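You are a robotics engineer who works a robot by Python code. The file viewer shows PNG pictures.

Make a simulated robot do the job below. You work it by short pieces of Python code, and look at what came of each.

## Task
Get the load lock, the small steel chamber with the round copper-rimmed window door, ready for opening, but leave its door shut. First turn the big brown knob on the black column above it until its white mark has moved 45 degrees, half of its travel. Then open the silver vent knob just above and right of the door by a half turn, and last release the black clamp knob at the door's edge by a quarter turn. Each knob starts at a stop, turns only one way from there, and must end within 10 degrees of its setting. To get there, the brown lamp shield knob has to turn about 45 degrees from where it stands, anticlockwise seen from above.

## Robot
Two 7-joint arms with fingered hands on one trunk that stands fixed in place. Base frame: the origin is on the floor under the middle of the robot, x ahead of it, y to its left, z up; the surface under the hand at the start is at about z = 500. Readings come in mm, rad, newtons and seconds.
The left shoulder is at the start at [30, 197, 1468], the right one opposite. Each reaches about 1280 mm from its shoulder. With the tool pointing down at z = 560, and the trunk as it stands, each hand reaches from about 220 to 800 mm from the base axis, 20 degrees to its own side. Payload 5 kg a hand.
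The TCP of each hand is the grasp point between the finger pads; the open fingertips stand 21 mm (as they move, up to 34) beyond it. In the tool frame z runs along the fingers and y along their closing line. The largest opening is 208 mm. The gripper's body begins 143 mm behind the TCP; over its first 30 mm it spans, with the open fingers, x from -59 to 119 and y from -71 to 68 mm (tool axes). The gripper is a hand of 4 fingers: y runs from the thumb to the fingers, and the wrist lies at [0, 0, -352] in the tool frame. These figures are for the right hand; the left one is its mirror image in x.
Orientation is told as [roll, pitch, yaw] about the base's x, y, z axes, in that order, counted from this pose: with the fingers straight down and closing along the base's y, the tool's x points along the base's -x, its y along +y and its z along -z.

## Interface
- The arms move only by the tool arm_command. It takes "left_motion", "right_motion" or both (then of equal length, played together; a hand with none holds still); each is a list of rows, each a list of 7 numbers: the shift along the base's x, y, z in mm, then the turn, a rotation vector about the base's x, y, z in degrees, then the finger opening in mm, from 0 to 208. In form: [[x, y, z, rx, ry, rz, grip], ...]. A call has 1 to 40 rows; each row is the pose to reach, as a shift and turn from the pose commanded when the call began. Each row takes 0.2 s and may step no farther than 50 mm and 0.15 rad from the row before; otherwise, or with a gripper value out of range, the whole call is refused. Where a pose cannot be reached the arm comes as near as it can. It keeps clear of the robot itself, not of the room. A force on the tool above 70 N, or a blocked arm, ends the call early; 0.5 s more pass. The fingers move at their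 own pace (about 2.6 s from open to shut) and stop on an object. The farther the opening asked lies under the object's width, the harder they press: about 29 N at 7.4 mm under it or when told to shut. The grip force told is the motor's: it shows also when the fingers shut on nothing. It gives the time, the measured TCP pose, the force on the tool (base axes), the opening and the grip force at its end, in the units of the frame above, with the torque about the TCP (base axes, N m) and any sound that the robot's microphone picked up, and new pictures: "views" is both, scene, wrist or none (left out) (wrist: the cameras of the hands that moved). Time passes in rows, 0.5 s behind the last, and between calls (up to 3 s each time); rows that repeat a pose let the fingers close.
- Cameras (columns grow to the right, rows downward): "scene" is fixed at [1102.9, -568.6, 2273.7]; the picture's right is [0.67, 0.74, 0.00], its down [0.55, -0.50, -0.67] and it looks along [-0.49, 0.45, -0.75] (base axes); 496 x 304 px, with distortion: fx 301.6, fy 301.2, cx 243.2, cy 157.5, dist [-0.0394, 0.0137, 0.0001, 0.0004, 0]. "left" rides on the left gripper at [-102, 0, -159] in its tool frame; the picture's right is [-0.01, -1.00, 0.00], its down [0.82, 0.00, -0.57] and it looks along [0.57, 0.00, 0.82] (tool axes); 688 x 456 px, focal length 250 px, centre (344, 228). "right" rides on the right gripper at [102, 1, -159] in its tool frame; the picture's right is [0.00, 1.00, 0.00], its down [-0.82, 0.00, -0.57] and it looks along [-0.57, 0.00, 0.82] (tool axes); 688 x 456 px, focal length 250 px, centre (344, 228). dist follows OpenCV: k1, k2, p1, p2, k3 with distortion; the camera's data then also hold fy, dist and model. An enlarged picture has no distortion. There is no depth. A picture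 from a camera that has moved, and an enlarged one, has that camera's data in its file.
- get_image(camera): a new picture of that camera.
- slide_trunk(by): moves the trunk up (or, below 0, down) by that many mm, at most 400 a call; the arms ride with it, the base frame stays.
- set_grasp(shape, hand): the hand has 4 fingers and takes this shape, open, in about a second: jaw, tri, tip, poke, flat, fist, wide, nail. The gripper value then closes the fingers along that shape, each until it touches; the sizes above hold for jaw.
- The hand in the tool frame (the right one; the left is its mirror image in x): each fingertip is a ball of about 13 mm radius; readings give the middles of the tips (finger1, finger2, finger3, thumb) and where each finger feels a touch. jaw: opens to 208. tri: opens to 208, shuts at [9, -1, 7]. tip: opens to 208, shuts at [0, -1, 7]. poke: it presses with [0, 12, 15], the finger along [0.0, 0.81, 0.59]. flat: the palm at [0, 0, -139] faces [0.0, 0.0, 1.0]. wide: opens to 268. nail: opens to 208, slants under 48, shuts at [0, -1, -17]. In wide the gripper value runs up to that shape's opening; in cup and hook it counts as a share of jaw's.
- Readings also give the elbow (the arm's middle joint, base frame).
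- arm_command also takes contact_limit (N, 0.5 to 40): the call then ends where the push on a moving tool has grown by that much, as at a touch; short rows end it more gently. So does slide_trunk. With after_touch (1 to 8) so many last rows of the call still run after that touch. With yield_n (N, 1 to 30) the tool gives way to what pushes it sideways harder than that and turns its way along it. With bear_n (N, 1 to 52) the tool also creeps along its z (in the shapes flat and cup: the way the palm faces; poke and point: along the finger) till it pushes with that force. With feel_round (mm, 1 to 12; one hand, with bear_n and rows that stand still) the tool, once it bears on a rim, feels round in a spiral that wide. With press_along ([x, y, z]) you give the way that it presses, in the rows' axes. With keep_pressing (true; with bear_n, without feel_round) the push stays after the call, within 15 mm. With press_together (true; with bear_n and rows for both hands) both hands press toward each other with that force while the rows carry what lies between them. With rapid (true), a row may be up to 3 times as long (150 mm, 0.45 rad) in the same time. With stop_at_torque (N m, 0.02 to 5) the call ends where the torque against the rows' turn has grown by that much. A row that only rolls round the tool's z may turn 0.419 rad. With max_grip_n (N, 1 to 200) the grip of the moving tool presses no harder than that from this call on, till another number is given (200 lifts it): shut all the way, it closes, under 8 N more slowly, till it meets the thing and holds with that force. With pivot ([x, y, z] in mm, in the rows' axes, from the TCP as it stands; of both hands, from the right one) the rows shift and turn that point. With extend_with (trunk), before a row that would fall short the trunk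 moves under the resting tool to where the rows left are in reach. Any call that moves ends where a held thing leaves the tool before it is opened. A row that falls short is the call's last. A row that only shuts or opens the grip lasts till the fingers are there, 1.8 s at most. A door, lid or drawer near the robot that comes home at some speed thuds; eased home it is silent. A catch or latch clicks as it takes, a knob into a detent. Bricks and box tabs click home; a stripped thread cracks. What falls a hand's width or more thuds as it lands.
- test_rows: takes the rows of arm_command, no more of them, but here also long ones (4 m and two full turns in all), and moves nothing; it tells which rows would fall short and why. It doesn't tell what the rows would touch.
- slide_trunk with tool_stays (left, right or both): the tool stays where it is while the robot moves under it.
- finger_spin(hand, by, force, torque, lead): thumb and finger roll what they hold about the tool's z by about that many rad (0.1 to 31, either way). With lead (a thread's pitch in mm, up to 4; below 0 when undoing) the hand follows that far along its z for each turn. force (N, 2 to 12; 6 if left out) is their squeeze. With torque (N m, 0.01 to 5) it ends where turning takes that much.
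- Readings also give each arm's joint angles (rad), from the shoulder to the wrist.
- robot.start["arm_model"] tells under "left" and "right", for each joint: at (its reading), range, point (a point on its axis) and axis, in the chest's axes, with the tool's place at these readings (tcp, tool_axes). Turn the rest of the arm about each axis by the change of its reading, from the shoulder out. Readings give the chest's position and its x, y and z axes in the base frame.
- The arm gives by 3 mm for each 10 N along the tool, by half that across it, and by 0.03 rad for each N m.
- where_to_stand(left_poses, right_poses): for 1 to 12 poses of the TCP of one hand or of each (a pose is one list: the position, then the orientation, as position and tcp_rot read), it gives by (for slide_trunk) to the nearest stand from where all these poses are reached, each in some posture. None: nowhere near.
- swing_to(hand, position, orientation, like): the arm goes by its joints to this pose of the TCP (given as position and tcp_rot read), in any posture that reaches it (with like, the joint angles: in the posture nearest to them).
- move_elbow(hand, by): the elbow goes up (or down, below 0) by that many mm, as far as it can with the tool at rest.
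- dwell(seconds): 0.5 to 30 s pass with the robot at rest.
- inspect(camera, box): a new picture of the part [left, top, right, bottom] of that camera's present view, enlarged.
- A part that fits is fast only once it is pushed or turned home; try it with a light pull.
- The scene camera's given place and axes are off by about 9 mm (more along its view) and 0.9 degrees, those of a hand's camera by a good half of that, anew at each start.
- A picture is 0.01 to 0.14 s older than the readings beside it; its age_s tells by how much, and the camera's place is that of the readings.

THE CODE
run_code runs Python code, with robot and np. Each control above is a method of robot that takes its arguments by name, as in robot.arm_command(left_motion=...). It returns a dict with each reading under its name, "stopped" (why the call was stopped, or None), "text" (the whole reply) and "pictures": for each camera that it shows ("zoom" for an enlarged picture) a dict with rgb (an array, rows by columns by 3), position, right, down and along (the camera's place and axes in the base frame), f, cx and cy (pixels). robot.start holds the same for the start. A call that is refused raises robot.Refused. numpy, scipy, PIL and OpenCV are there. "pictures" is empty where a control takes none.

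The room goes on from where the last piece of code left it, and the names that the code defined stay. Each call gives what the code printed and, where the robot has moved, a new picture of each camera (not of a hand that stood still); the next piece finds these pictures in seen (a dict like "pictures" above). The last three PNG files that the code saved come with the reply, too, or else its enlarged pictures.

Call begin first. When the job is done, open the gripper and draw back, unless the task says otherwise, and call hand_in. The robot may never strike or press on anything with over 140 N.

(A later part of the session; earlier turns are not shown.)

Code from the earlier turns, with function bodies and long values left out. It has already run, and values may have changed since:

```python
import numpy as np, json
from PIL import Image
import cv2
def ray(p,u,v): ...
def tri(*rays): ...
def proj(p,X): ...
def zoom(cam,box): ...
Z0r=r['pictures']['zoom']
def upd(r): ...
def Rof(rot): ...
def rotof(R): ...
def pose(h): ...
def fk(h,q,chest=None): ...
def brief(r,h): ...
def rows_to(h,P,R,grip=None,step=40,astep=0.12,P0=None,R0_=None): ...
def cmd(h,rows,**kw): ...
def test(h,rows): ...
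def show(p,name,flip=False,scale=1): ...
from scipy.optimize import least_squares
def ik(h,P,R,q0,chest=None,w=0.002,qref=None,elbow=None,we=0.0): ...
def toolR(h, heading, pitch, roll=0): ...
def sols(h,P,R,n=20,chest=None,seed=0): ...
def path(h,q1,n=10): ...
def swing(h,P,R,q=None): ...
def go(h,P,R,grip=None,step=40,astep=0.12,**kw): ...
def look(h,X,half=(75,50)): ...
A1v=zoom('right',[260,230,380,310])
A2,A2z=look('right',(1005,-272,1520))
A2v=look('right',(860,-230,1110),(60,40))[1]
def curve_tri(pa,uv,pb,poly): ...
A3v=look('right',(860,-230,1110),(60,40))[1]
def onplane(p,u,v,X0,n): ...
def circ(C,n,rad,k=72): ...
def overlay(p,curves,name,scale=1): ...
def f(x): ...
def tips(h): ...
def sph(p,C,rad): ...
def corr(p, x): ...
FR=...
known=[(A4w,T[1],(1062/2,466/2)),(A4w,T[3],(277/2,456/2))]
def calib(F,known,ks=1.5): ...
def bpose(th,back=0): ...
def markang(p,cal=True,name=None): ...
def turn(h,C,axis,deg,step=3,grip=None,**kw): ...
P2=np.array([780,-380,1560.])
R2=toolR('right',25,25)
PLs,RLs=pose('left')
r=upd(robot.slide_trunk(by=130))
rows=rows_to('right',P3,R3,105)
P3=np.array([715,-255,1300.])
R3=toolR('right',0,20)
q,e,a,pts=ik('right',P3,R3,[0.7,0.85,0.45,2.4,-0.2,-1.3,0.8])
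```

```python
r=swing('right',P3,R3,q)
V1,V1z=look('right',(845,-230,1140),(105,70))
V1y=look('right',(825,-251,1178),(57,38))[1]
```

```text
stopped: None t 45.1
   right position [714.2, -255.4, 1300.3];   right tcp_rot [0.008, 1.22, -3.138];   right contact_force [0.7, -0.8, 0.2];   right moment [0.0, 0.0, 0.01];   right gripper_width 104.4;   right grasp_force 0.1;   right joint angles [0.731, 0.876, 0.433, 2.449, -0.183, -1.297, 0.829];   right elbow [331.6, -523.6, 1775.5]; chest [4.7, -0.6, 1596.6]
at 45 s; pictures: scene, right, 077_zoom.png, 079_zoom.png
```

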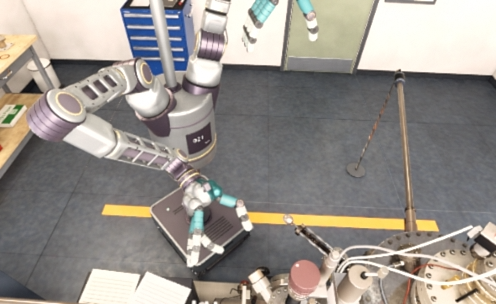

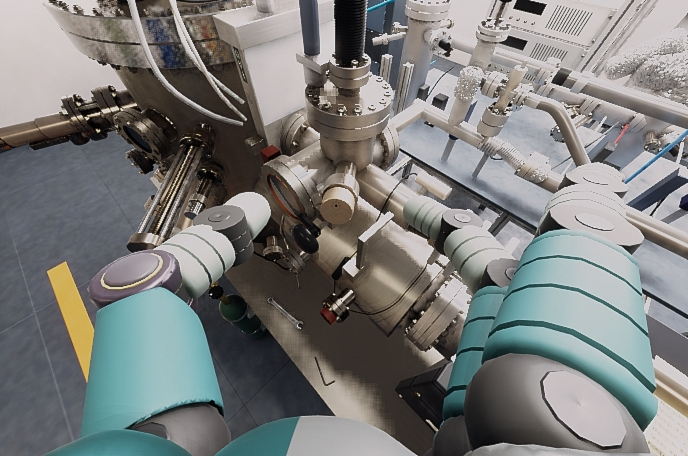

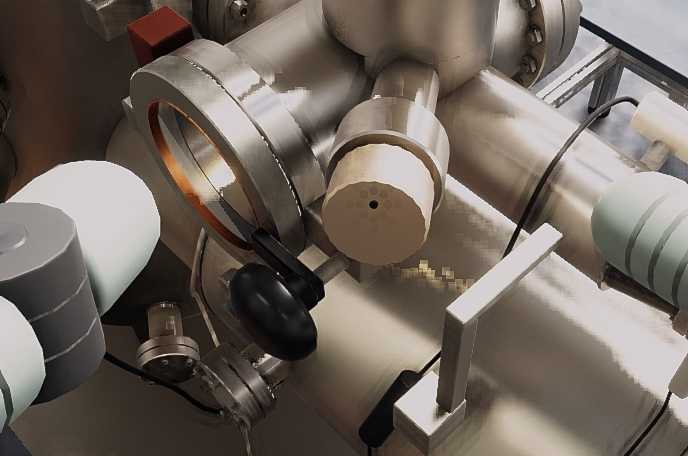

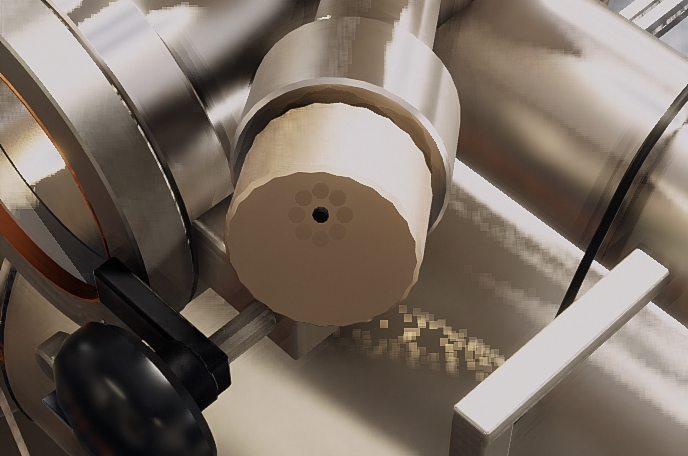

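```python
P4=np.array([700,-130,1250.]);R4=toolR('right',-30,15)
rows=rows_to('right',P4,R4,105);print(test('right',rows))
r=go('right',P4,R4,105)
V2,V2z=look('right',(845,-210,1120),(105,70))
V2y=look('right',(825,-251,1178),(57,38))[1]
V2x=look('right',(830,-195,1090),(57,38))[1]
```

```text
every row is in reach
right fingertips at the last pose, as now bent (base frame): [[616.0, -266.0, 1289.0], [675.0, -190.0, 1247.0], [594.0, -258.0, 1219.0], [740.0, -73.0, 1248.0]]
stopped: None t 47.4
   right position [701.1, -130.1, 1253.1];   right tcp_rot [-0.003, 1.312, 2.621];   right contact_force [-1.2, 0.3, -0.7];   right moment [0.03, -0.01, -0.01];   right gripper_width 104.8;   right grasp_force 0.1;   right joint angles [0.159, 1.34, 0.459, 2.169, 0.559, -2.014, 1.065];   right elbow [501.6, -273.0, 1645.7]; chest [4.7, 1.2, 1597.0]
at 47 s; pictures: scene, right, 084_zoom.png, 086_zoom.png, 088_zoom.png
```

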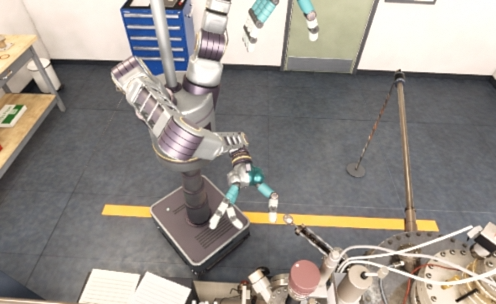

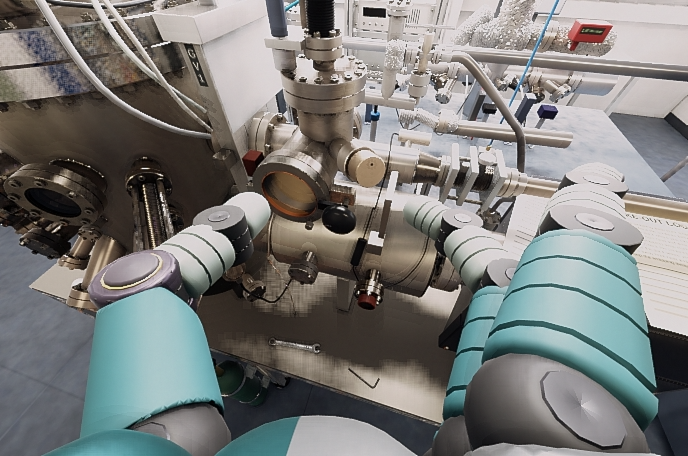

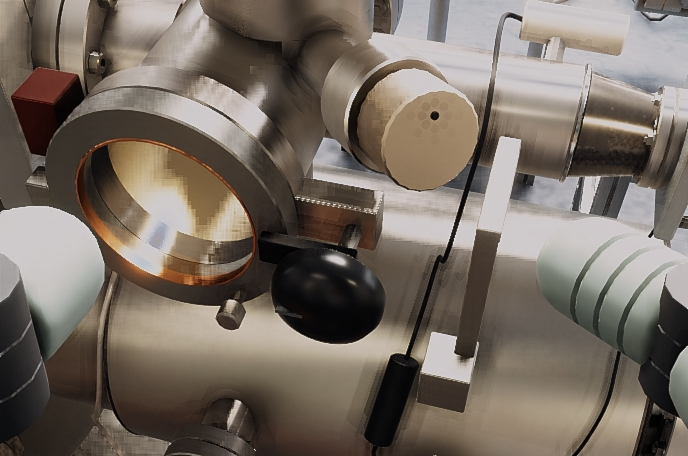

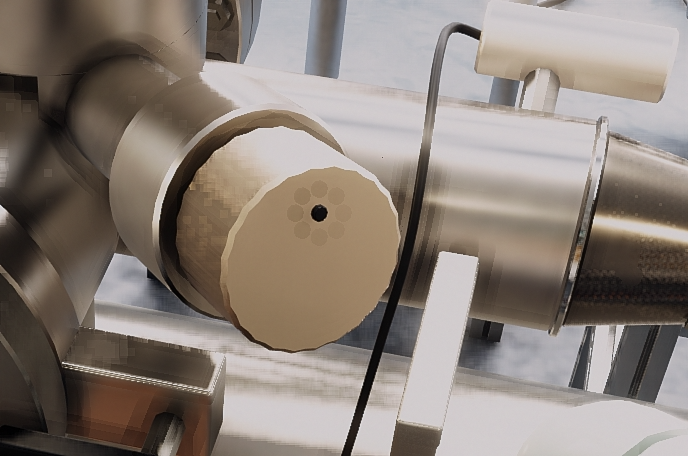

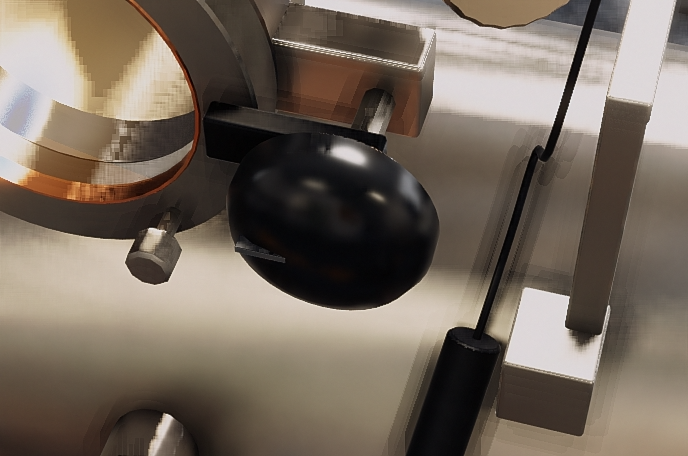

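```python
FR['ventdot']+= [(V1y,320,214),(V2y,319,213)]
FR['screw']=[(V2x,150,268),(V1y,46,356)]
del FR['screw']
FR['wrench']+=[(V1,299,326),(V2,317,348)] if False else []
XR=calib(FR,known)
cR=lambda p:corr(p,XR)
face=[(V1y,[(229,240),(420,255),(318,173),(322,326),(250,195),(395,205),(390,308),(255,298)]),
      (V2y,[(228,280),(400,235),(330,167),(290,351),(262,195),(385,190),(365,320),(240,330)]),
      (A2v,[(316,275),(427,278),(371,252),(371,298)]),
      (A1v,[(185,325),(267,355),(212,301),(246,375)]),
      (A3v,[(248,212),(302,304),(259,264),(288,251)])]
def nvec(a,b): return np.array([np.cos(a)*np.cos(b),np.sin(a)*np.cos(b),np.sin(b)])
def f(x):
    n=nvec(x[3],x[4]);e=[]
    for p,l in face:
        p=cR(p);uv=np.array([proj(p,y) for y in circ(x[:3],n,x[5],720)])
        sc=np.linalg.norm(x[:3]-p['position'])/p['f']
        cen=proj(p,x[:3])
        for u,v in l:
            dd=np.linalg.norm(uv-[u,v],axis=1);i=dd.argmin()
            sg=np.sign(np.linalg.norm(np.array([u,v])-cen)-np.linalg.norm(uv[i]-cen))
            t=uv[(i+1)%719]-uv[i-1];t/=np.linalg.norm(t);w=np.array([u,v])-uv[i]
            e.append(sg*abs(t[0]*w[1]-t[1]*w[0])*sc)
    return e
s=least_squares(f,[820,-251,1176,np.radians(177),np.radians(25),20],x_scale=[1,1,1,.02,.02,1],diff_step=1e-4);print(s.x[:3],np.degrees(s.x[3:5]),s.x[5],np.round(s.fun,1))
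VC=s.x[:3].copy();VN=nvec(*s.x[3:5]);VR=s.x[5]
for i,p in enumerate((V1y,V2y,A3v)):
    overlay(cR(p),[circ(VC-VN*d,VN,rr) for d,rr in [(0,VR),(28,VR+1),(30,26),(65,26),(140,14)]],'o%d.png'%i)
```

```text
[ 3.456  1.332 -1.958] [-0.289  0.506 -0.522] 13.650145169578463 298.4617552670099
ventdot (array([ 824.21 , -250.109, 1180.957]), [1.6, 1.1, 1.9, 0.8, 0.9, 0.7])
mark (array([ 986.397, -247.617, 1542.178]), [0.7, 1.0, 0.2, 0.4])
ctr (array([1006.557, -267.862, 1540.461]), [2.5, 1.2, 0.3, 1.3, 0.7])
wrench (array([917.049,  14.524, 504.982]), [2.5, 1.8, 0.9])
ball (array([ 730.818,   42.799, 1113.121]), [0.6, 0.6])
[ 824.443 -250.499 1166.023] [173.013  14.729] 23.47342323892276 [-1.   0.6 -1.1  0.3 -1.3 -0.4  0.2  0.1  0.1 -0.5  0.1 -0.7  1.  -0.  -0.7  0.9  1.5  0.5 -2.8  1.8 -1.3  1.1  4.2 -2.3 -0.3  0.4  0.9 -1.2]
at 47 s; pictures: o0.png, o1.png, o2.png
```

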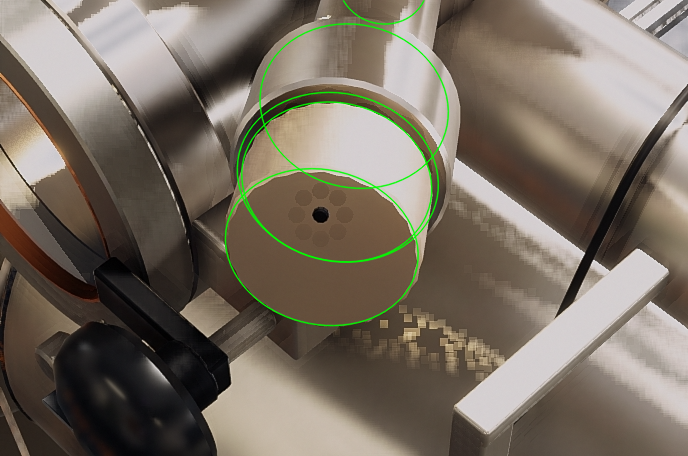

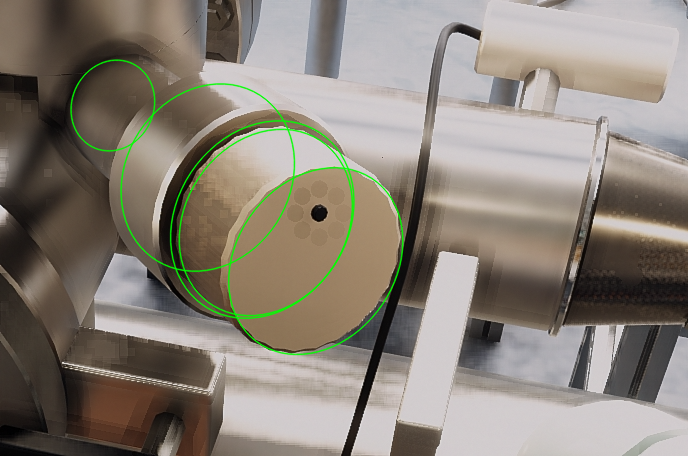

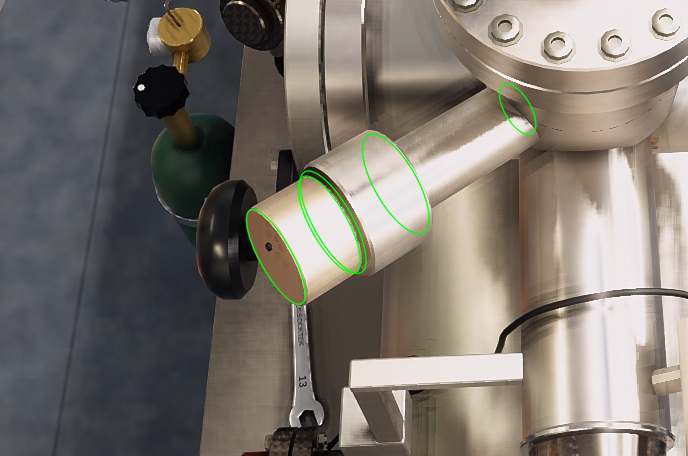

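```python
def t3(*l): return tri(*[ray(cR(p),u,v) for p,u,v in l])
CK,e=t3((V2x,333,221),(V1z,272,311),(A2v,257,314),(A3v,227,240),(A1v,150,360));print('clamp',CK,e)
print('window',t3((V2z,167,212),(V1z,203,175),(A2v,153,126)))
print('bracket top far',t3((V1y,650,263),(V2y,458,254),(A2v,562,173),(A3v,522,360)))
print('bracket top near',t3((V1y,470,420),(V2y,420,425),(A2v,459,305),(A3v,352,373)))
print('bar tip',t3((V1y,104,265),(V2x,210,105),(A2v,227,206)))
print('bar heel',t3((V1y,222,358),(V2x,385,138),(A2v,306,273)))
print('screw',t3((V2x,150,268),(V1y,46,356)))
print('ball',t3((Z0r,499,94),(A2,221,375)))
# finger joints in tool frame
def tool_pt(u,v,x):
    o=np.array([102,1,-159.]);rt=np.array([0,1,0.]);dn=np.array([-.82,0,-.572]);al=np.array([-.572,0,.82])
    p=corr(dict(position=o,right=rt,down=dn,along=al,f=250.3,cx=344,cy=228),XR)
    return onplane(p,u,v,(x,0,0),(1,0,0)).round()
print('open98 thumb',tool_pt(227,217,15),tool_pt(133,268,18),'finger',tool_pt(455,217,14),tool_pt(515,272,16))
print('open67 thumb',tool_pt(240,216,15),tool_pt(150,262,18),'finger',tool_pt(435,216,14),tool_pt(493,266,16))
ez=-VN;ey=np.cross([0,0,1],ez);ey/=-np.linalg.norm(ey);ex=np.cross(ey,ez)
print(ex,ey,ez)
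def inV(X): d=np.array(X)-VC;return np.array([d@ex,d@ey,d@ez]).round()
print('clamp in V (up,right,depth)',inV(CK))
```

```text
clamp [ 823.153 -196.522 1094.576] [0.7, 0.4, 1.4, 1.4, 1.8]
window (array([ 913.888, -148.893, 1098.034]), [0.8, 1.0, 0.6])
bracket top far (array([ 875.762, -346.913, 1097.711]), [1.3, 1.8, 2.4, 2.0])
bracket top near (array([ 819.225, -290.86 , 1096.979]), [0.0, 1.3, 2.0, 1.3])
bar tip (array([ 871.14 , -184.221, 1101.345]), [1.3, 1.4, 0.3])
bar heel (array([ 837.392, -220.492, 1101.135]), [1.0, 0.7, 0.6])
screw (array([ 872.647, -159.002, 1047.296]), [1.3, 1.3])
ball (array([ 730.818,   42.799, 1113.121]), [0.6, 0.6])
open98 thumb [ 15. -69. -27.] [ 18. -93. -76.] finger [ 14.  79. -23.] [ 16.  88. -75.]
open67 thumb [ 15. -61. -26.] [ 18. -88. -72.] finger [ 14.  66. -22.] [ 16.  80. -71.]
[ 0.252 -0.031  0.967] [-0.122 -0.993  0.   ] [ 0.96  -0.118 -0.254]
clamp in V (up,right,depth) [-71. -53.  11.]
at 47 s; pictures: none, as the robot has not moved
```

```python
DN=nvec(np.radians(131),0);DL=np.cross([0,0,1],DN)  # door normal, DL: to the right seen from the front
print(DN,DL)
def ell(C,n,a,b,k=400):
    rng=np.random.default_rng(0);v=rng.normal(size=(k,3));v/=np.linalg.norm(v,axis=1)[:,None]
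    w=v@n;return C+a*(v-np.outer(w,n))+b*np.outer(w,n)
def seg(a,b,k=20): return np.linspace(a,b,k)
OB={'clamp':(ell(CK,DN,28,14),0),'bar':(seg((871,-184,1096),(837,-220,1096)),8),
 'door':(np.vstack([circ((914,-149,1098),DN,rr) for rr in (65,50)]),2),
 'bracket':(np.vstack([seg((819,-291,1093),(876,-347,1093)),seg((819,-291,1093),(819,-291,1020))]),8),
 'ball':(np.array([[731,43,1113.]]),18)}
def hand_sph(op,splay=True,mirror=False):
    t=op/2+13
    S=[((0,-t-2,5),14),((0,-t-16,-26),18),((0,-t*0.5-64,-72),24),((0,t-1,8),13),((0,t+20,-22),17),((0,t*0.5+58,-71),20)]
    S+=[((np.array(S[0][0])+S[1][0])/2,15),((np.array(S[1][0])+S[2][0])/2,17),((np.array(S[3][0])+S[4][0])/2,14),((np.array(S[4][0])+S[5][0])/2,16)]
    if splay:
        y=min(112+(op-35)*0.65,165)
        for x in(-37,37): S+=[((x,y,7),13),((x,y+12,-25),17),((x,y-5,-70),20)]
    return S
def clear(P,R,S,OB=OB):
    out={}
    for k,(pts,rad) in OB.items():
        out[k]=round(min(np.linalg.norm(pts-(P+R@np.array(c)),axis=1).min()-rad-r_ for c,r_ in S))
    return out
VN=nvec(np.radians(173.6),np.radians(15))
def vpose(roll,back=0,depth=12):
    R=toolR('right',-6.4,15,roll);return VC-VN*(depth-7-back)+R[:,1]*1.3,R
for roll in range(0,-181,-20): print(roll,clear(*vpose(roll),hand_sph(45)),min(clear(*vpose(roll),hand_sph(70)).values()))
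P,R=vpose(0,70)
rows=rows_to('right',P,R,75);print(test('right',rows))
```

```text
[-0.656  0.755  0.   ] [-0.755 -0.656  0.   ]
0 {'clamp': 31, 'bar': 45, 'door': 39, 'bracket': 48, 'ball': 179} 30
-20 {'clamp': 17, 'bar': 34, 'door': 37, 'bracket': 62, 'ball': 175} 12
-40 {'clamp': 7, 'bar': 23, 'door': 38, 'bracket': 62, 'ball': 184} -2
-60 {'clamp': 5, 'bar': 18, 'door': 44, 'bracket': 49, 'ball': 203} -3
-80 {'clamp': 14, 'bar': 21, 'door': 53, 'bracket': 37, 'ball': 228} 9
-100 {'clamp': 29, 'bar': 29, 'door': 64, 'bracket': 27, 'ball': 256} 18
-120 {'clamp': 45, 'bar': 41, 'door': 66, 'bracket': 22, 'ball': 218} 12
-140 {'clamp': 58, 'bar': 53, 'door': 52, 'bracket': 27, 'ball': 179} 18
-160 {'clamp': 46, 'bar': 58, 'door': 44, 'bracket': 37, 'ball': 150} 32
-180 {'clamp': 31, 'bar': 46, 'door': 39, 'bracket': 49, 'ball': 140} 30
every row is in reach
right fingertips at the last pose, as now bent (base frame): [[738.0, -404.0, 1219.0], [762.0, -310.0, 1177.0], [714.0, -404.0, 1149.0], [775.0, -177.0, 1178.0]]
at 47 s; pictures: scene
```

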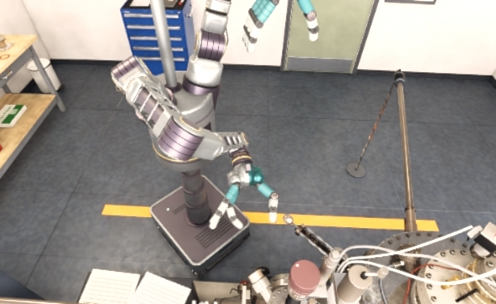

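```python
P,R=vpose(0,70)
r=go('right',P+[-20,0,40],R,75)
r=go('right',P,R,75)
def rect(p,C,n,half=35,px=5):
    n=np.array(n);ey=np.cross([0,0,1],n);ey/=np.linalg.norm(ey);ex=np.cross(n,ey) # ey right (seen from front), ex up
    g=np.linspace(-half,half,2*half*px+1);XX,YY=np.meshgrid(g,g[::-1])
    Pts=np.array(C)+XX[...,None]*ey+YY[...,None]*ex-p['position']
    z=Pts@p['along'];U=p['cx']+p['f']*(Pts@p['right'])/z;V=p['cy']+p['f']*(Pts@p['down'])/z
    return cv2.remap(p['rgb'],U.astype(np.float32),V.astype(np.float32),cv2.INTER_LINEAR),XX,YY
def ventang(p,name=None):
    o,XX,YY=rect(cR(p),VC,VN);gry=o.mean(2);sel=np.hypot(XX,YY)<18
    k=sel&(gry<(np.median(gry[sel])+gry[sel].min())/2);x,y=XX[k].mean(),YY[k].mean()
    if name:
        o=o.copy();cv2.circle(o,(175,175),int(23.5*5),(0,255,0),1);cv2.drawMarker(o,(175,175),(0,255,0),0,10);Image.fromarray(o).save(name)
    return 'dot angle from up, acw: %.1f  xy %.1f %.1f n %d'%(np.degrees(np.arctan2(-x,y)),x,y,k.sum())
V3,V3z=look('right',VC,(75,50))
print(ventang(V1y),ventang(V2y),ventang(V3z,'o0.png'))
P,R=vpose(-95,70);print(test('right',rows_to('right',P,R,75)))
```

```text
stopped: None t 49.4
   right position [741.4, -244.8, 1219.4];   right tcp_rot [-0.003, 1.308, 3.028];   right contact_force [0.2, 0.3, 0.0];   right moment [-0.02, 0.01, 0.02];   right gripper_width 74.7;   right grasp_force 0.1;   right joint angles [0.286, 1.101, 0.01, 2.272, -0.084, -1.595, 1.187];   right elbow [457.9, -371.2, 1719.0]; chest [4.6, 0.2, 1593.8]
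stopped: None t 51.0
   right position [761.7, -245.0, 1182.4];   right tcp_rot [-0.003, 1.308, 3.028];   right contact_force [0.5, 0.3, 0.3];   right moment [-0.01, 0.03, 0.04];   right gripper_width 74.7;   right grasp_force 0.0;   right joint angles [0.298, 1.176, 0.003, 2.178, -0.101, -1.576, 1.192];   right elbow [468.3, -372.8, 1685.5]; chest [4.8, 0.3, 1593.8]
dot angle from up, acw: 2.1  xy -0.4 10.3 n 322 dot angle from up, acw: -4.1  xy 0.9 12.7 n 337 dot angle from up, acw: -0.7  xy 0.1 11.9 n 316
every row is in reach
right fingertips at the last pose, as now bent (base frame): [[790.0, -194.0, 1345.0], [785.0, -241.0, 1230.0], [785.0, -268.0, 1347.0], [754.0, -246.0, 1132.0]]
at 51 s; pictures: scene, right, o0.png
```

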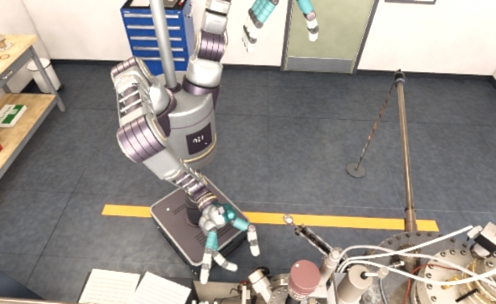

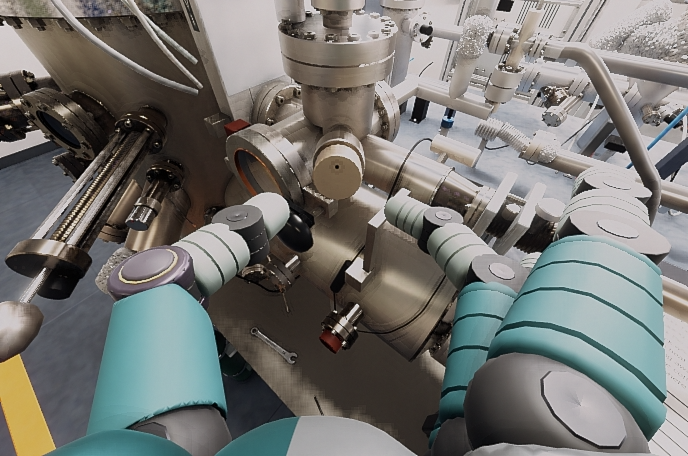

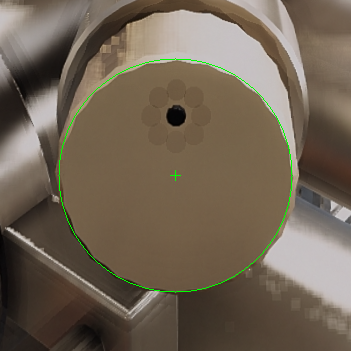

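```python
P,R=vpose(-95,70);r=go('right',P,R,70,astep=0.14)
P,R=vpose(-95,35);r=go('right',P,R,70,step=10,contact_limit=5)
V4,V4z=look('right',VC,(135,90))
print(ventang(V4z,'o0.png'));show(V4z,'o1.png')
print(inV(tips('right')[1]),inV(tips('right')[3]))
```

```text
stopped: None t 54.6
   right position [762.4, -242.9, 1183.6];   right tcp_rot [1.309, -0.08, -1.655];   right contact_force [-0.4, 0.6, -0.1];   right moment [0.0, -0.08, 0.03];   right gripper_width 70.0;   right grasp_force 0.1;   right joint angles [-0.237, 1.306, -0.503, 2.182, 0.147, -1.564, 0.098];   right elbow [491.2, -143.6, 1704.4]; chest [5.9, -0.5, 1591.2]
stopped: None t 56.4
   right position [796.6, -245.8, 1175.2];   right tcp_rot [1.311, -0.087, -1.661];   right contact_force [-0.2, -0.3, 0.4];   right moment [-0.02, -0.03, -0.03];   right gripper_width 70.0;   right grasp_force 0.2;   right joint angles [-0.229, 1.311, -0.503, 2.1, 0.15, -1.491, 0.08];   right elbow [495.1, -144.6, 1705.6]; chest [6.1, -0.5, 1591.4]
dot angle from up, acw: -17.4  xy 4.5 14.3 n 309
[ 50.  -6. -22.] [-48.   3. -24.]
at 56 s; pictures: scene, right, o0.png, o1.png
```

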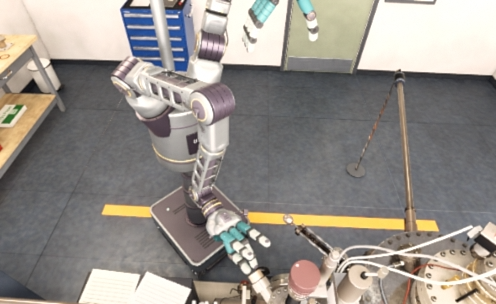

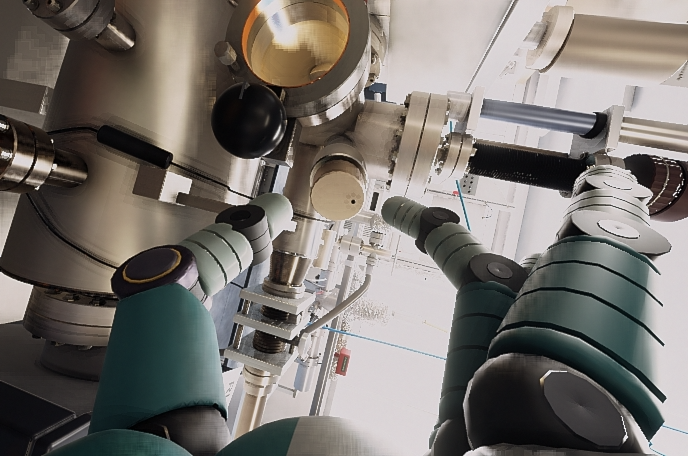

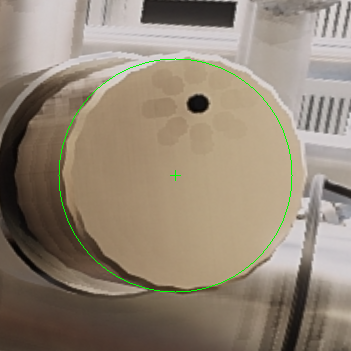

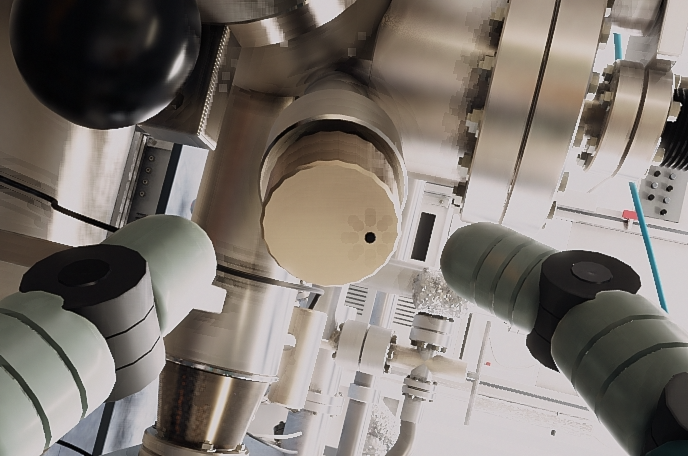

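```python
def dotpx(p,guess):
    u=proj(cR(p),guess);g=p['rgb'].mean(2);yy,xx=np.mgrid[:g.shape[0],:g.shape[1]]
    rad=6*p['f']/np.linalg.norm(guess-p['position']);sel=np.hypot(xx-u[0],yy-u[1])<rad
    k=sel&(g<(np.median(g[sel])+g[sel].min())/2);return xx[k].mean(),yy[k].mean()
D0=np.array([824.2,-250.1,1181])
l=[(p,*dotpx(p,D0)) for p in (V1y,V2y,V3z,V4z)]
D0,e=t3(*l);print(D0,e,inV(D0))
face2=[face[0],face[1],(V4z,[(265,225),(398,222),(330,164),(332,286),(283,182),(378,181),(377,266),(285,267)])]
show(V3z,'o0.png')
face_old=face;face=face2
def f2(x): return f(np.r_[x[:3],np.radians([173.6,15]),x[3]])
s=least_squares(f2,np.r_[VC,23.5],diff_step=1e-5);print(s.x,np.round(s.fun,1),inV(s.x[:3]))
```

```text
[ 823.445 -250.618 1180.728] [0.2, 1.6, 0.2, 1.5] [14.  0. -5.]
[ 823.566 -250.78  1166.829   23.057] [-0.4  0.6 -0.7  0.3 -0.6 -0.3  0.2  0.2  1.3 -0.9  0.2 -0.1  1.8 -0.4 -0.8  2.1 -0.7 -0.3 -1.2  1.5 -1.2 -0.8 -0.   0.5] [ 1.  0. -1.]
at 56 s; pictures: o0.png
```

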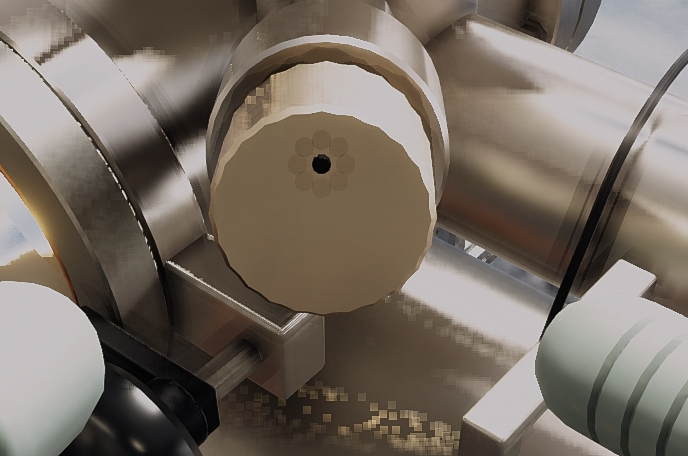

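```python
VC=s.x[:3].copy()
def ventang(p,name=None):
    o,XX,YY=rect(cR(p),VC+VN*3.5,VN);gry=o.mean(2);sel=np.hypot(XX,YY)<19
    k=sel&(gry<(np.median(gry[sel])+gry[sel].min())/2);x,y=XX[k].mean(),YY[k].mean()
    if name:
        o=rect(cR(p),VC,VN)[0].copy();cv2.circle(o,(175,175),int(23.5*5),(0,255,0),1);cv2.drawMarker(o,(175,175),(0,255,0),0,10);Image.fromarray(o).save(name)
    return 'dot angle from up, acw: %.1f  xy %.1f %.1f n %d'%(np.degrees(np.arctan2(-x,y)),x,y,k.sum())
print([ventang(p) for p in (V1y,V2y,V3z,V4z)])
P,R=vpose(-95,0);r=go('right',P,R,68,step=8,contact_limit=5)
print(inV(tips('right')[1]),inV(tips('right')[3]))
if r['stopped'] is None:
    r=cmd('right',[[0,0,0,0,0,0,33]]*4,max_grip_n=20);brief(r,'right');print(r['right_fingertips'],r.get('right_touch'),r.get('right_mean force'))
    print(inV(tips('right')[1]),inV(tips('right')[3]))
V5,V5z=look('right',VC,(135,90));print(ventang(V5z))
```

```text
['dot angle from up, acw: 0.9  xy -0.2 13.0 n 312', 'dot angle from up, acw: 0.5  xy -0.1 12.0 n 364', 'dot angle from up, acw: 0.7  xy -0.2 13.1 n 302', 'dot angle from up, acw: -6.9  xy 1.6 13.3 n 300']
stopped: None t 58.2
   right position [827.5, -251.0, 1166.0];   right tcp_rot [1.311, -0.085, -1.661];   right contact_force [-0.2, -0.5, 0.7];   right moment [-0.04, 0.02, -0.03];   right gripper_width 68.4;   right grasp_force 0.0;   right joint angles [-0.213, 1.319, -0.506, 2.014, 0.138, -1.422, 0.073];   right elbow [497.2, -152.9, 1701.7]; chest [6.3, -0.6, 1591.4]
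[47. -5. 12.] [-50.   4.  10.]
stopped: None t 60.1
   right position [827.9, -250.9, 1166.1];   right tcp_rot [1.309, -0.09, -1.66];   right contact_force [1.5, 0.2, 1.0];   right moment [-0.06, -0.03, 0.02];   right gripper_width 44.4;   right grasp_force 19.9;   right joint angles [-0.213, 1.319, -0.508, 2.012, 0.138, -1.422, 0.073];   right elbow [494.7, -151.3, 1700.0]; chest [6.4, -0.5, 1591.4]
[[37.5, 127.3, 4.8], [-0.2, 33.6, 8.3], [-37.5, 125.7, 5.4], [-0.5, -36.0, 4.9]] [None, [-2.4, 24.1, 7.6], None, [1.2, -23.6, 5.0]] [1.23, -0.06, 0.08]
[34. -3. 13.] [-35.   3.   9.]
dot angle from up, acw: 0.4  xy -0.1 13.8 n 319
at 60 s; pictures: scene, right, 106_zoom.png
```

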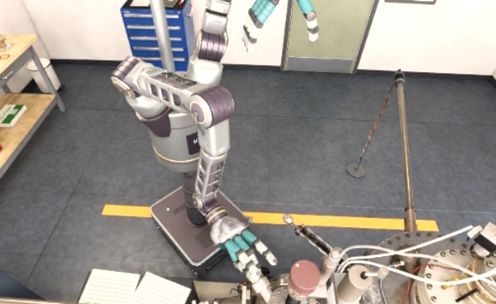

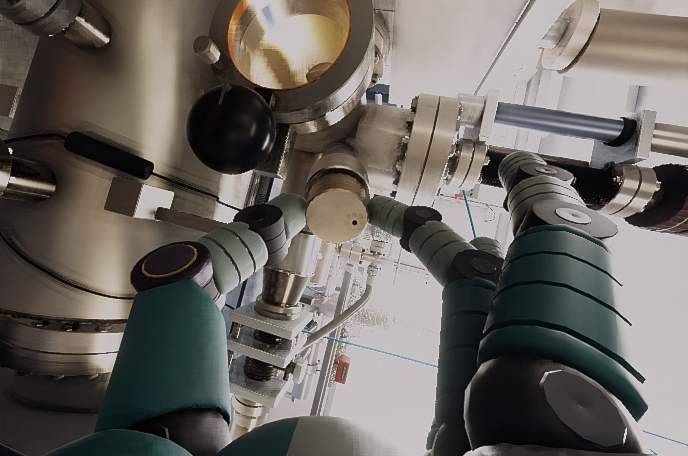

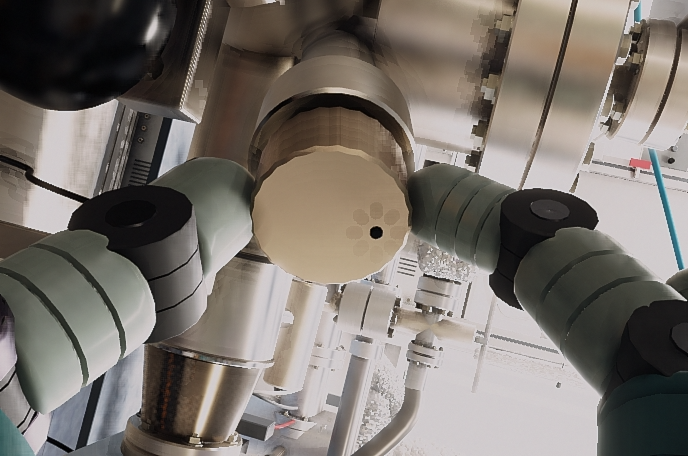

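```python
r=turn('right',VC-VN*11,VN,15,step=2,stop_at_torque=0.4)
print('axial torque',np.array(r['right_moment'])@VN)
V6,V6z=look('right',VC,(135,90));print(ventang(V6z))
```

```text
stopped: None t 62.0
   right position [828.0, -251.0, 1166.5];   right tcp_rot [1.293, -0.333, -1.588];   right contact_force [1.6, 2.8, -1.5];   right moment [0.05, 0.04, 0.03];   right gripper_width 44.4;   right grasp_force 20.4;   right joint angles [-0.284, 1.36, -0.585, 2.016, 0.168, -1.407, -0.093];   right elbow [493.3, -116.0, 1694.6]; chest [6.4, 0.6, 1592.5]
   tips [[37.2, 124.8, 6.2], [-0.2, 33.6, 8.3], [-37.1, 124.3, 5.2], [0.0, -37.0, 5.3]] [None, [-2.0, 23.7, 7.9], None, [2.1, -24.4, 4.4]] []
axial torque -0.035923904751784516
dot angle from up, acw: 16.6  xy -3.7 12.3 n 323
at 62 s; pictures: scene, right, 110_zoom.png
```

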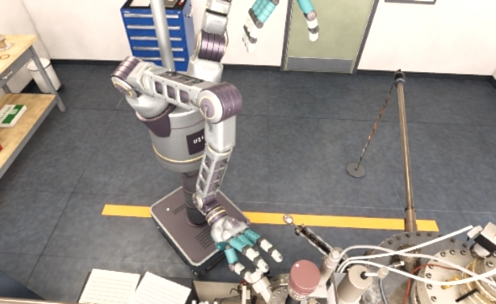

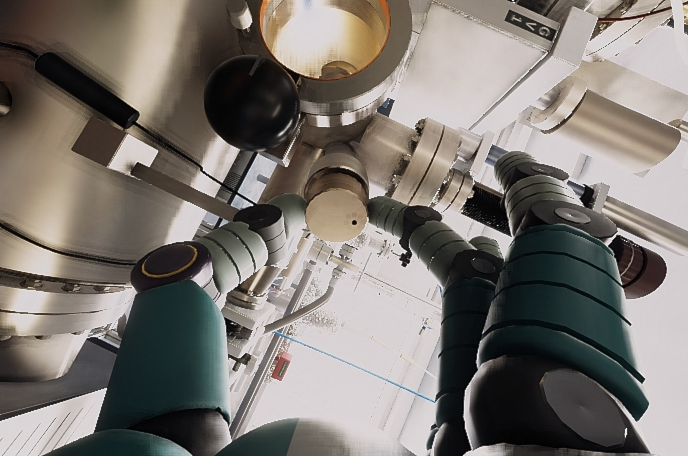

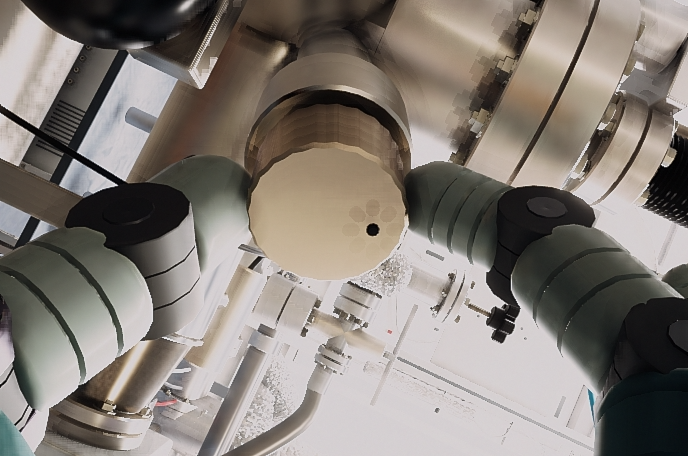

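```python
r=turn('right',VC-VN*11,VN,75,step=4,stop_at_torque=0.5)
V7,V7z=look('right',VC,(135,90));print(ventang(V7z))
```

```text
stopped: None t 66.2
   right position [827.8, -250.5, 1166.1];   right tcp_rot [-0.32, -1.296, 0.218];   right contact_force [1.5, 0.1, 2.6];   right moment [0.05, 0.0, -0.06];   right gripper_width 44.1;   right grasp_force 20.5;   right joint angles [-0.623, 1.698, -0.942, 2.007, 0.349, -1.271, -0.902];   right elbow [431.8, 64.5, 1604.6]; chest [5.8, 1.8, 1596.9]
   tips [[37.2, 124.8, 6.2], [-0.2, 33.6, 8.3], [-37.1, 124.3, 5.2], [-0.2, -35.5, 5.5]] [None, [-0.5, 24.2, 8.1], None, [1.8, -23.9, 5.6]] []
dot angle from up, acw: 81.2  xy -12.1 1.9 n 319
at 66 s; pictures: scene, right, 114_zoom.png
```

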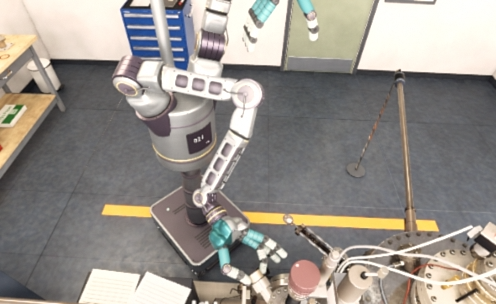

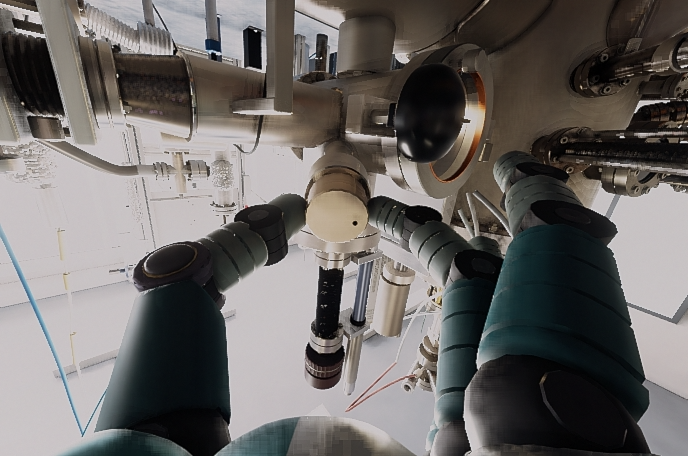

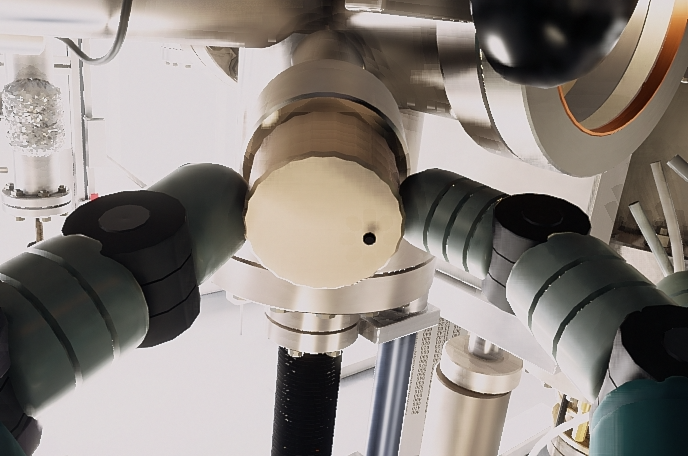

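```python
r=cmd('right',[[0,0,0,0,0,0,68]]*2);brief(r,'right')
P,R=vpose(-185,45);r=go('right',P,R,68,step=12)
V8,V8z=look('right',VC,(105,70));print(ventang(V8z,'o0.png'))
P,R=vpose(-95,45);r=go('right',P,R,68,astep=0.12)
V9,V9z=look('right',VC,(105,70));print(ventang(V9z,'o1.png'))
```

```text
stopped: None t 67.8
   right position [827.9, -250.5, 1165.6];   right tcp_rot [-0.311, -1.297, 0.208];   right contact_force [0.8, 1.0, -0.2];   right moment [-0.02, 0.01, 0.03];   right gripper_width 68.8;   right grasp_force 0.0;   right joint angles [-0.623, 1.698, -0.941, 2.005, 0.351, -1.271, -0.902];   right elbow [431.1, 65.0, 1603.7]; chest [6.0, 1.4, 1596.9]
stopped: None t 69.6
   right position [785.1, -247.1, 1176.6];   right tcp_rot [-0.337, -1.298, 0.241];   right contact_force [-0.2, -0.3, -0.3];   right moment [-0.02, 0.03, -0.01];   right gripper_width 68.8;   right grasp_force 0.0;   right joint angles [-0.656, 1.698, -0.918, 2.114, 0.37, -1.356, -0.887];   right elbow [424.6, 78.1, 1607.0]; chest [5.7, 1.6, 1596.9]
dot angle from up, acw: 81.7  xy -13.9 2.0 n 320
stopped: None t 73.6
   right position [787.2, -244.7, 1178.8];   right tcp_rot [1.306, -0.077, -1.656];   right contact_force [0.3, -0.2, 0.3];   right moment [-0.01, 0.02, 0.03];   right gripper_width 68.5;   right grasp_force 0.1;   right joint angles [-0.234, 1.311, -0.511, 2.119, 0.143, -1.506, 0.101];   right elbow [494.1, -142.4, 1708.2]; chest [4.2, 1.8, 1595.3]
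dot angle from up, acw: 86.5  xy -13.8 0.8 n 299
at 74 s; pictures: scene, right, o0.png, o1.png
```

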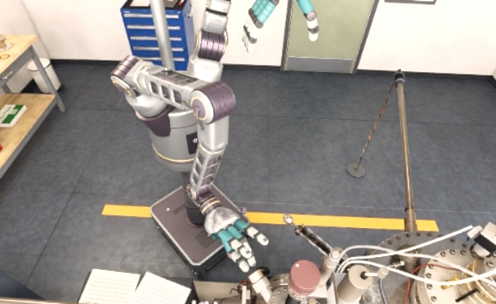

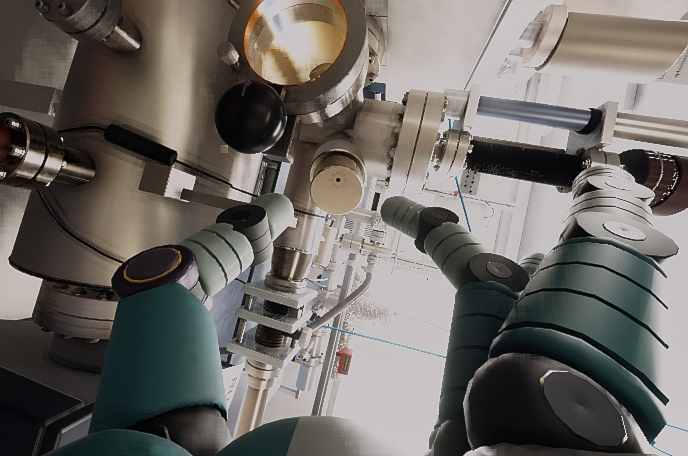

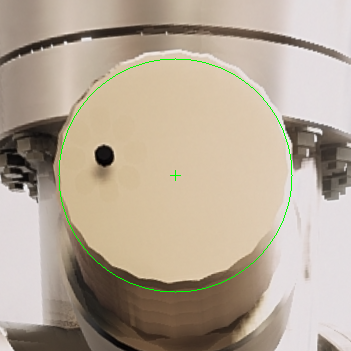

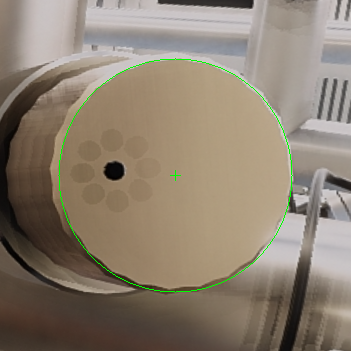

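```python
P,R=vpose(-95,0);r=go('right',P,R,68,step=8,contact_limit=5)
print(inV(tips('right')[1]),inV(tips('right')[3]))
assert r['stopped'] is None
r=cmd('right',[[0,0,0,0,0,0,33]]*4,max_grip_n=20);brief(r,'right');print(r['right_fingertips'],r.get('right_touch'),r.get('right_mean force'))
V10,V10z=look('right',VC,(135,90));print(ventang(V10z))
assert 42<r['right_gripper_width']<48
r=turn('right',VC-VN*11,VN,91,step=4,stop_at_torque=0.5)
V11,V11z=look('right',VC,(135,90));print(ventang(V11z))
```

```text
stopped: None t 75.8
   right position [828.0, -251.9, 1168.5];   right tcp_rot [1.31, -0.09, -1.659];   right contact_force [-0.1, 0.3, -0.4];   right moment [0.01, 0.06, -0.01];   right gripper_width 68.5;   right grasp_force 0.0;   right joint angles [-0.218, 1.326, -0.515, 2.011, 0.14, -1.421, 0.08];   right elbow [498.6, -149.4, 1699.7]; chest [4.5, 1.6, 1595.3]
[50. -4. 12.] [-46.   5.   9.]
stopped: None t 78.2
   right position [828.7, -251.8, 1166.9];   right tcp_rot [1.309, -0.09, -1.659];   right contact_force [1.1, 0.2, -0.1];   right moment [-0.05, 0.05, 0.03];   right gripper_width 44.9;   right grasp_force 20.3;   right joint angles [-0.218, 1.328, -0.517, 2.011, 0.14, -1.419, 0.079];   right elbow [498.6, -149.4, 1699.7]; chest [4.7, 1.6, 1595.2]
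[[36.4, 125.6, 6.2], [0.3, 32.1, 6.0], [-37.0, 123.4, 5.9], [-0.3, -38.0, 4.8]] [None, [-1.2, 22.5, 7.4], None, [2.1, -24.3, 5.2]] [0.74, 0.09, -0.01]
dot angle from up, acw: 92.2  xy -14.2 -0.6 n 315
stopped: None t 83.1
   right position [828.5, -250.9, 1167.2];   right tcp_rot [-0.374, -1.285, 0.279];   right contact_force [1.8, -0.2, 0.1];   right moment [-0.01, -0.02, -0.05];   right gripper_width 43.1;   right grasp_force 20.2;   right joint angles [-0.634, 1.7, -0.953, 2.016, 0.344, -1.267, -0.906];   right elbow [428.5, 65.5, 1599.8]; chest [4.5, 2.3, 1594.8]
   tips [[37.2, 123.5, 5.6], [-0.1, 33.1, 7.9], [-37.0, 123.4, 5.9], [0.1, -36.8, 4.7]] [None, [-1.4, 23.1, 8.3], None, [0.8, -24.1, 5.8]] []
dot angle from up, acw: 179.1  xy -0.2 -11.6 n 322
at 83 s; pictures: scene, right, 127_zoom.png, 130_zoom.png
```

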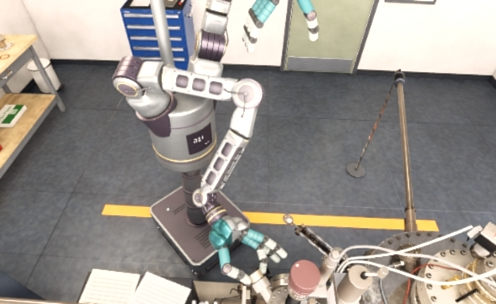

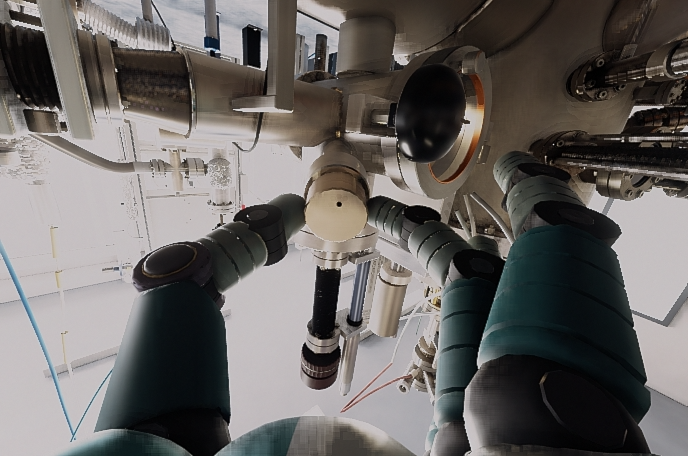

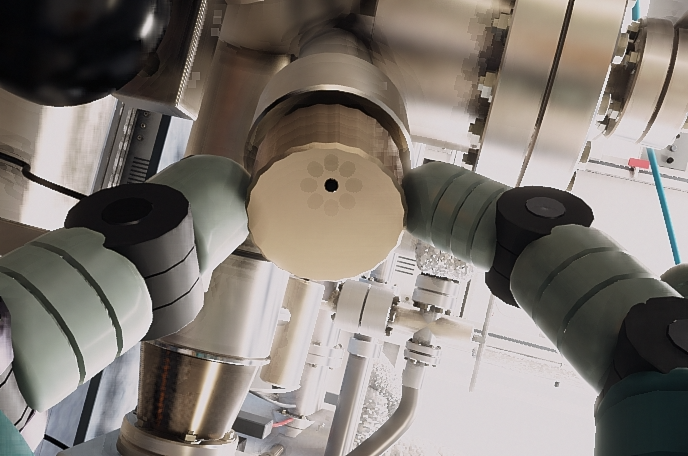

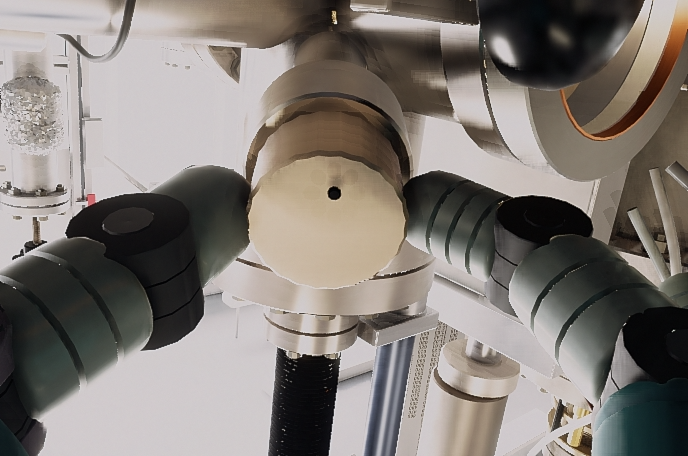

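```python
r=cmd('right',[[0,0,0,0,0,0,68]]*2);brief(r,'right')
P,R=vpose(-185,70);r=go('right',P,R,68,step=12)
P,R=vpose(-95,70);r=go('right',P,R,68,astep=0.14)
V12,V12z=look('right',CK,(75,50))
P,R=vpose(0,70);r=go('right',P,R,75,astep=0.14)
V13,V13z=look('right',VC,(75,50));print(ventang(V13z,'o0.png'));show(V12z,'o1.png');show(V13z,'o2.png')
```

```text
stopped: None t 85.4
   right position [827.6, -251.4, 1166.5];   right tcp_rot [-0.373, -1.288, 0.273];   right contact_force [-0.4, 0.0, 0.5];   right moment [0.02, -0.03, 0.02];   right gripper_width 68.1;   right grasp_force 0.1;   right joint angles [-0.632, 1.702, -0.951, 2.014, 0.347, -1.269, -0.906];   right elbow [432.7, 68.9, 1599.5]; chest [4.1, 2.3, 1594.8]
stopped: None t 87.1
   right position [762.5, -241.6, 1184.8];   right tcp_rot [-0.333, -1.298, 0.233];   right contact_force [-0.1, 0.1, 0.6];   right moment [-0.01, -0.02, 0.0];   right gripper_width 68.1;   right grasp_force 0.0;   right joint angles [-0.688, 1.7, -0.904, 2.176, 0.387, -1.388, -0.867];   right elbow [413.2, 91.4, 1607.3]; chest [3.7, 1.8, 1595.4]
stopped: None t 90.0
   right position [761.7, -244.3, 1183.6];   right tcp_rot [1.311, -0.074, -1.664];   right contact_force [-0.4, -0.2, 0.7];   right moment [0.05, 0.05, 0.0];   right gripper_width 68.1;   right grasp_force 0.1;   right joint angles [-0.243, 1.309, -0.504, 2.182, 0.159, -1.567, 0.108];   right elbow [494.7, -139.4, 1709.9]; chest [4.8, 0.4, 1595.3]
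stopped: None t 93.5
   right position [758.0, -244.1, 1184.7];   right tcp_rot [0.029, 1.308, 3.059];   right contact_force [-0.8, 0.3, 0.0];   right moment [0.0, 0.02, 0.01];   right gripper_width 74.6;   right grasp_force 0.0;   right joint angles [0.278, 1.178, -0.017, 2.182, -0.091, -1.583, 1.204];   right elbow [470.8, -363.2, 1688.7]; chest [4.6, 0.9, 1597.7]
dot angle from up, acw: 172.9  xy -1.6 -13.2 n 312
at 94 s; pictures: scene, right, o0.png, o1.png, o2.png
```

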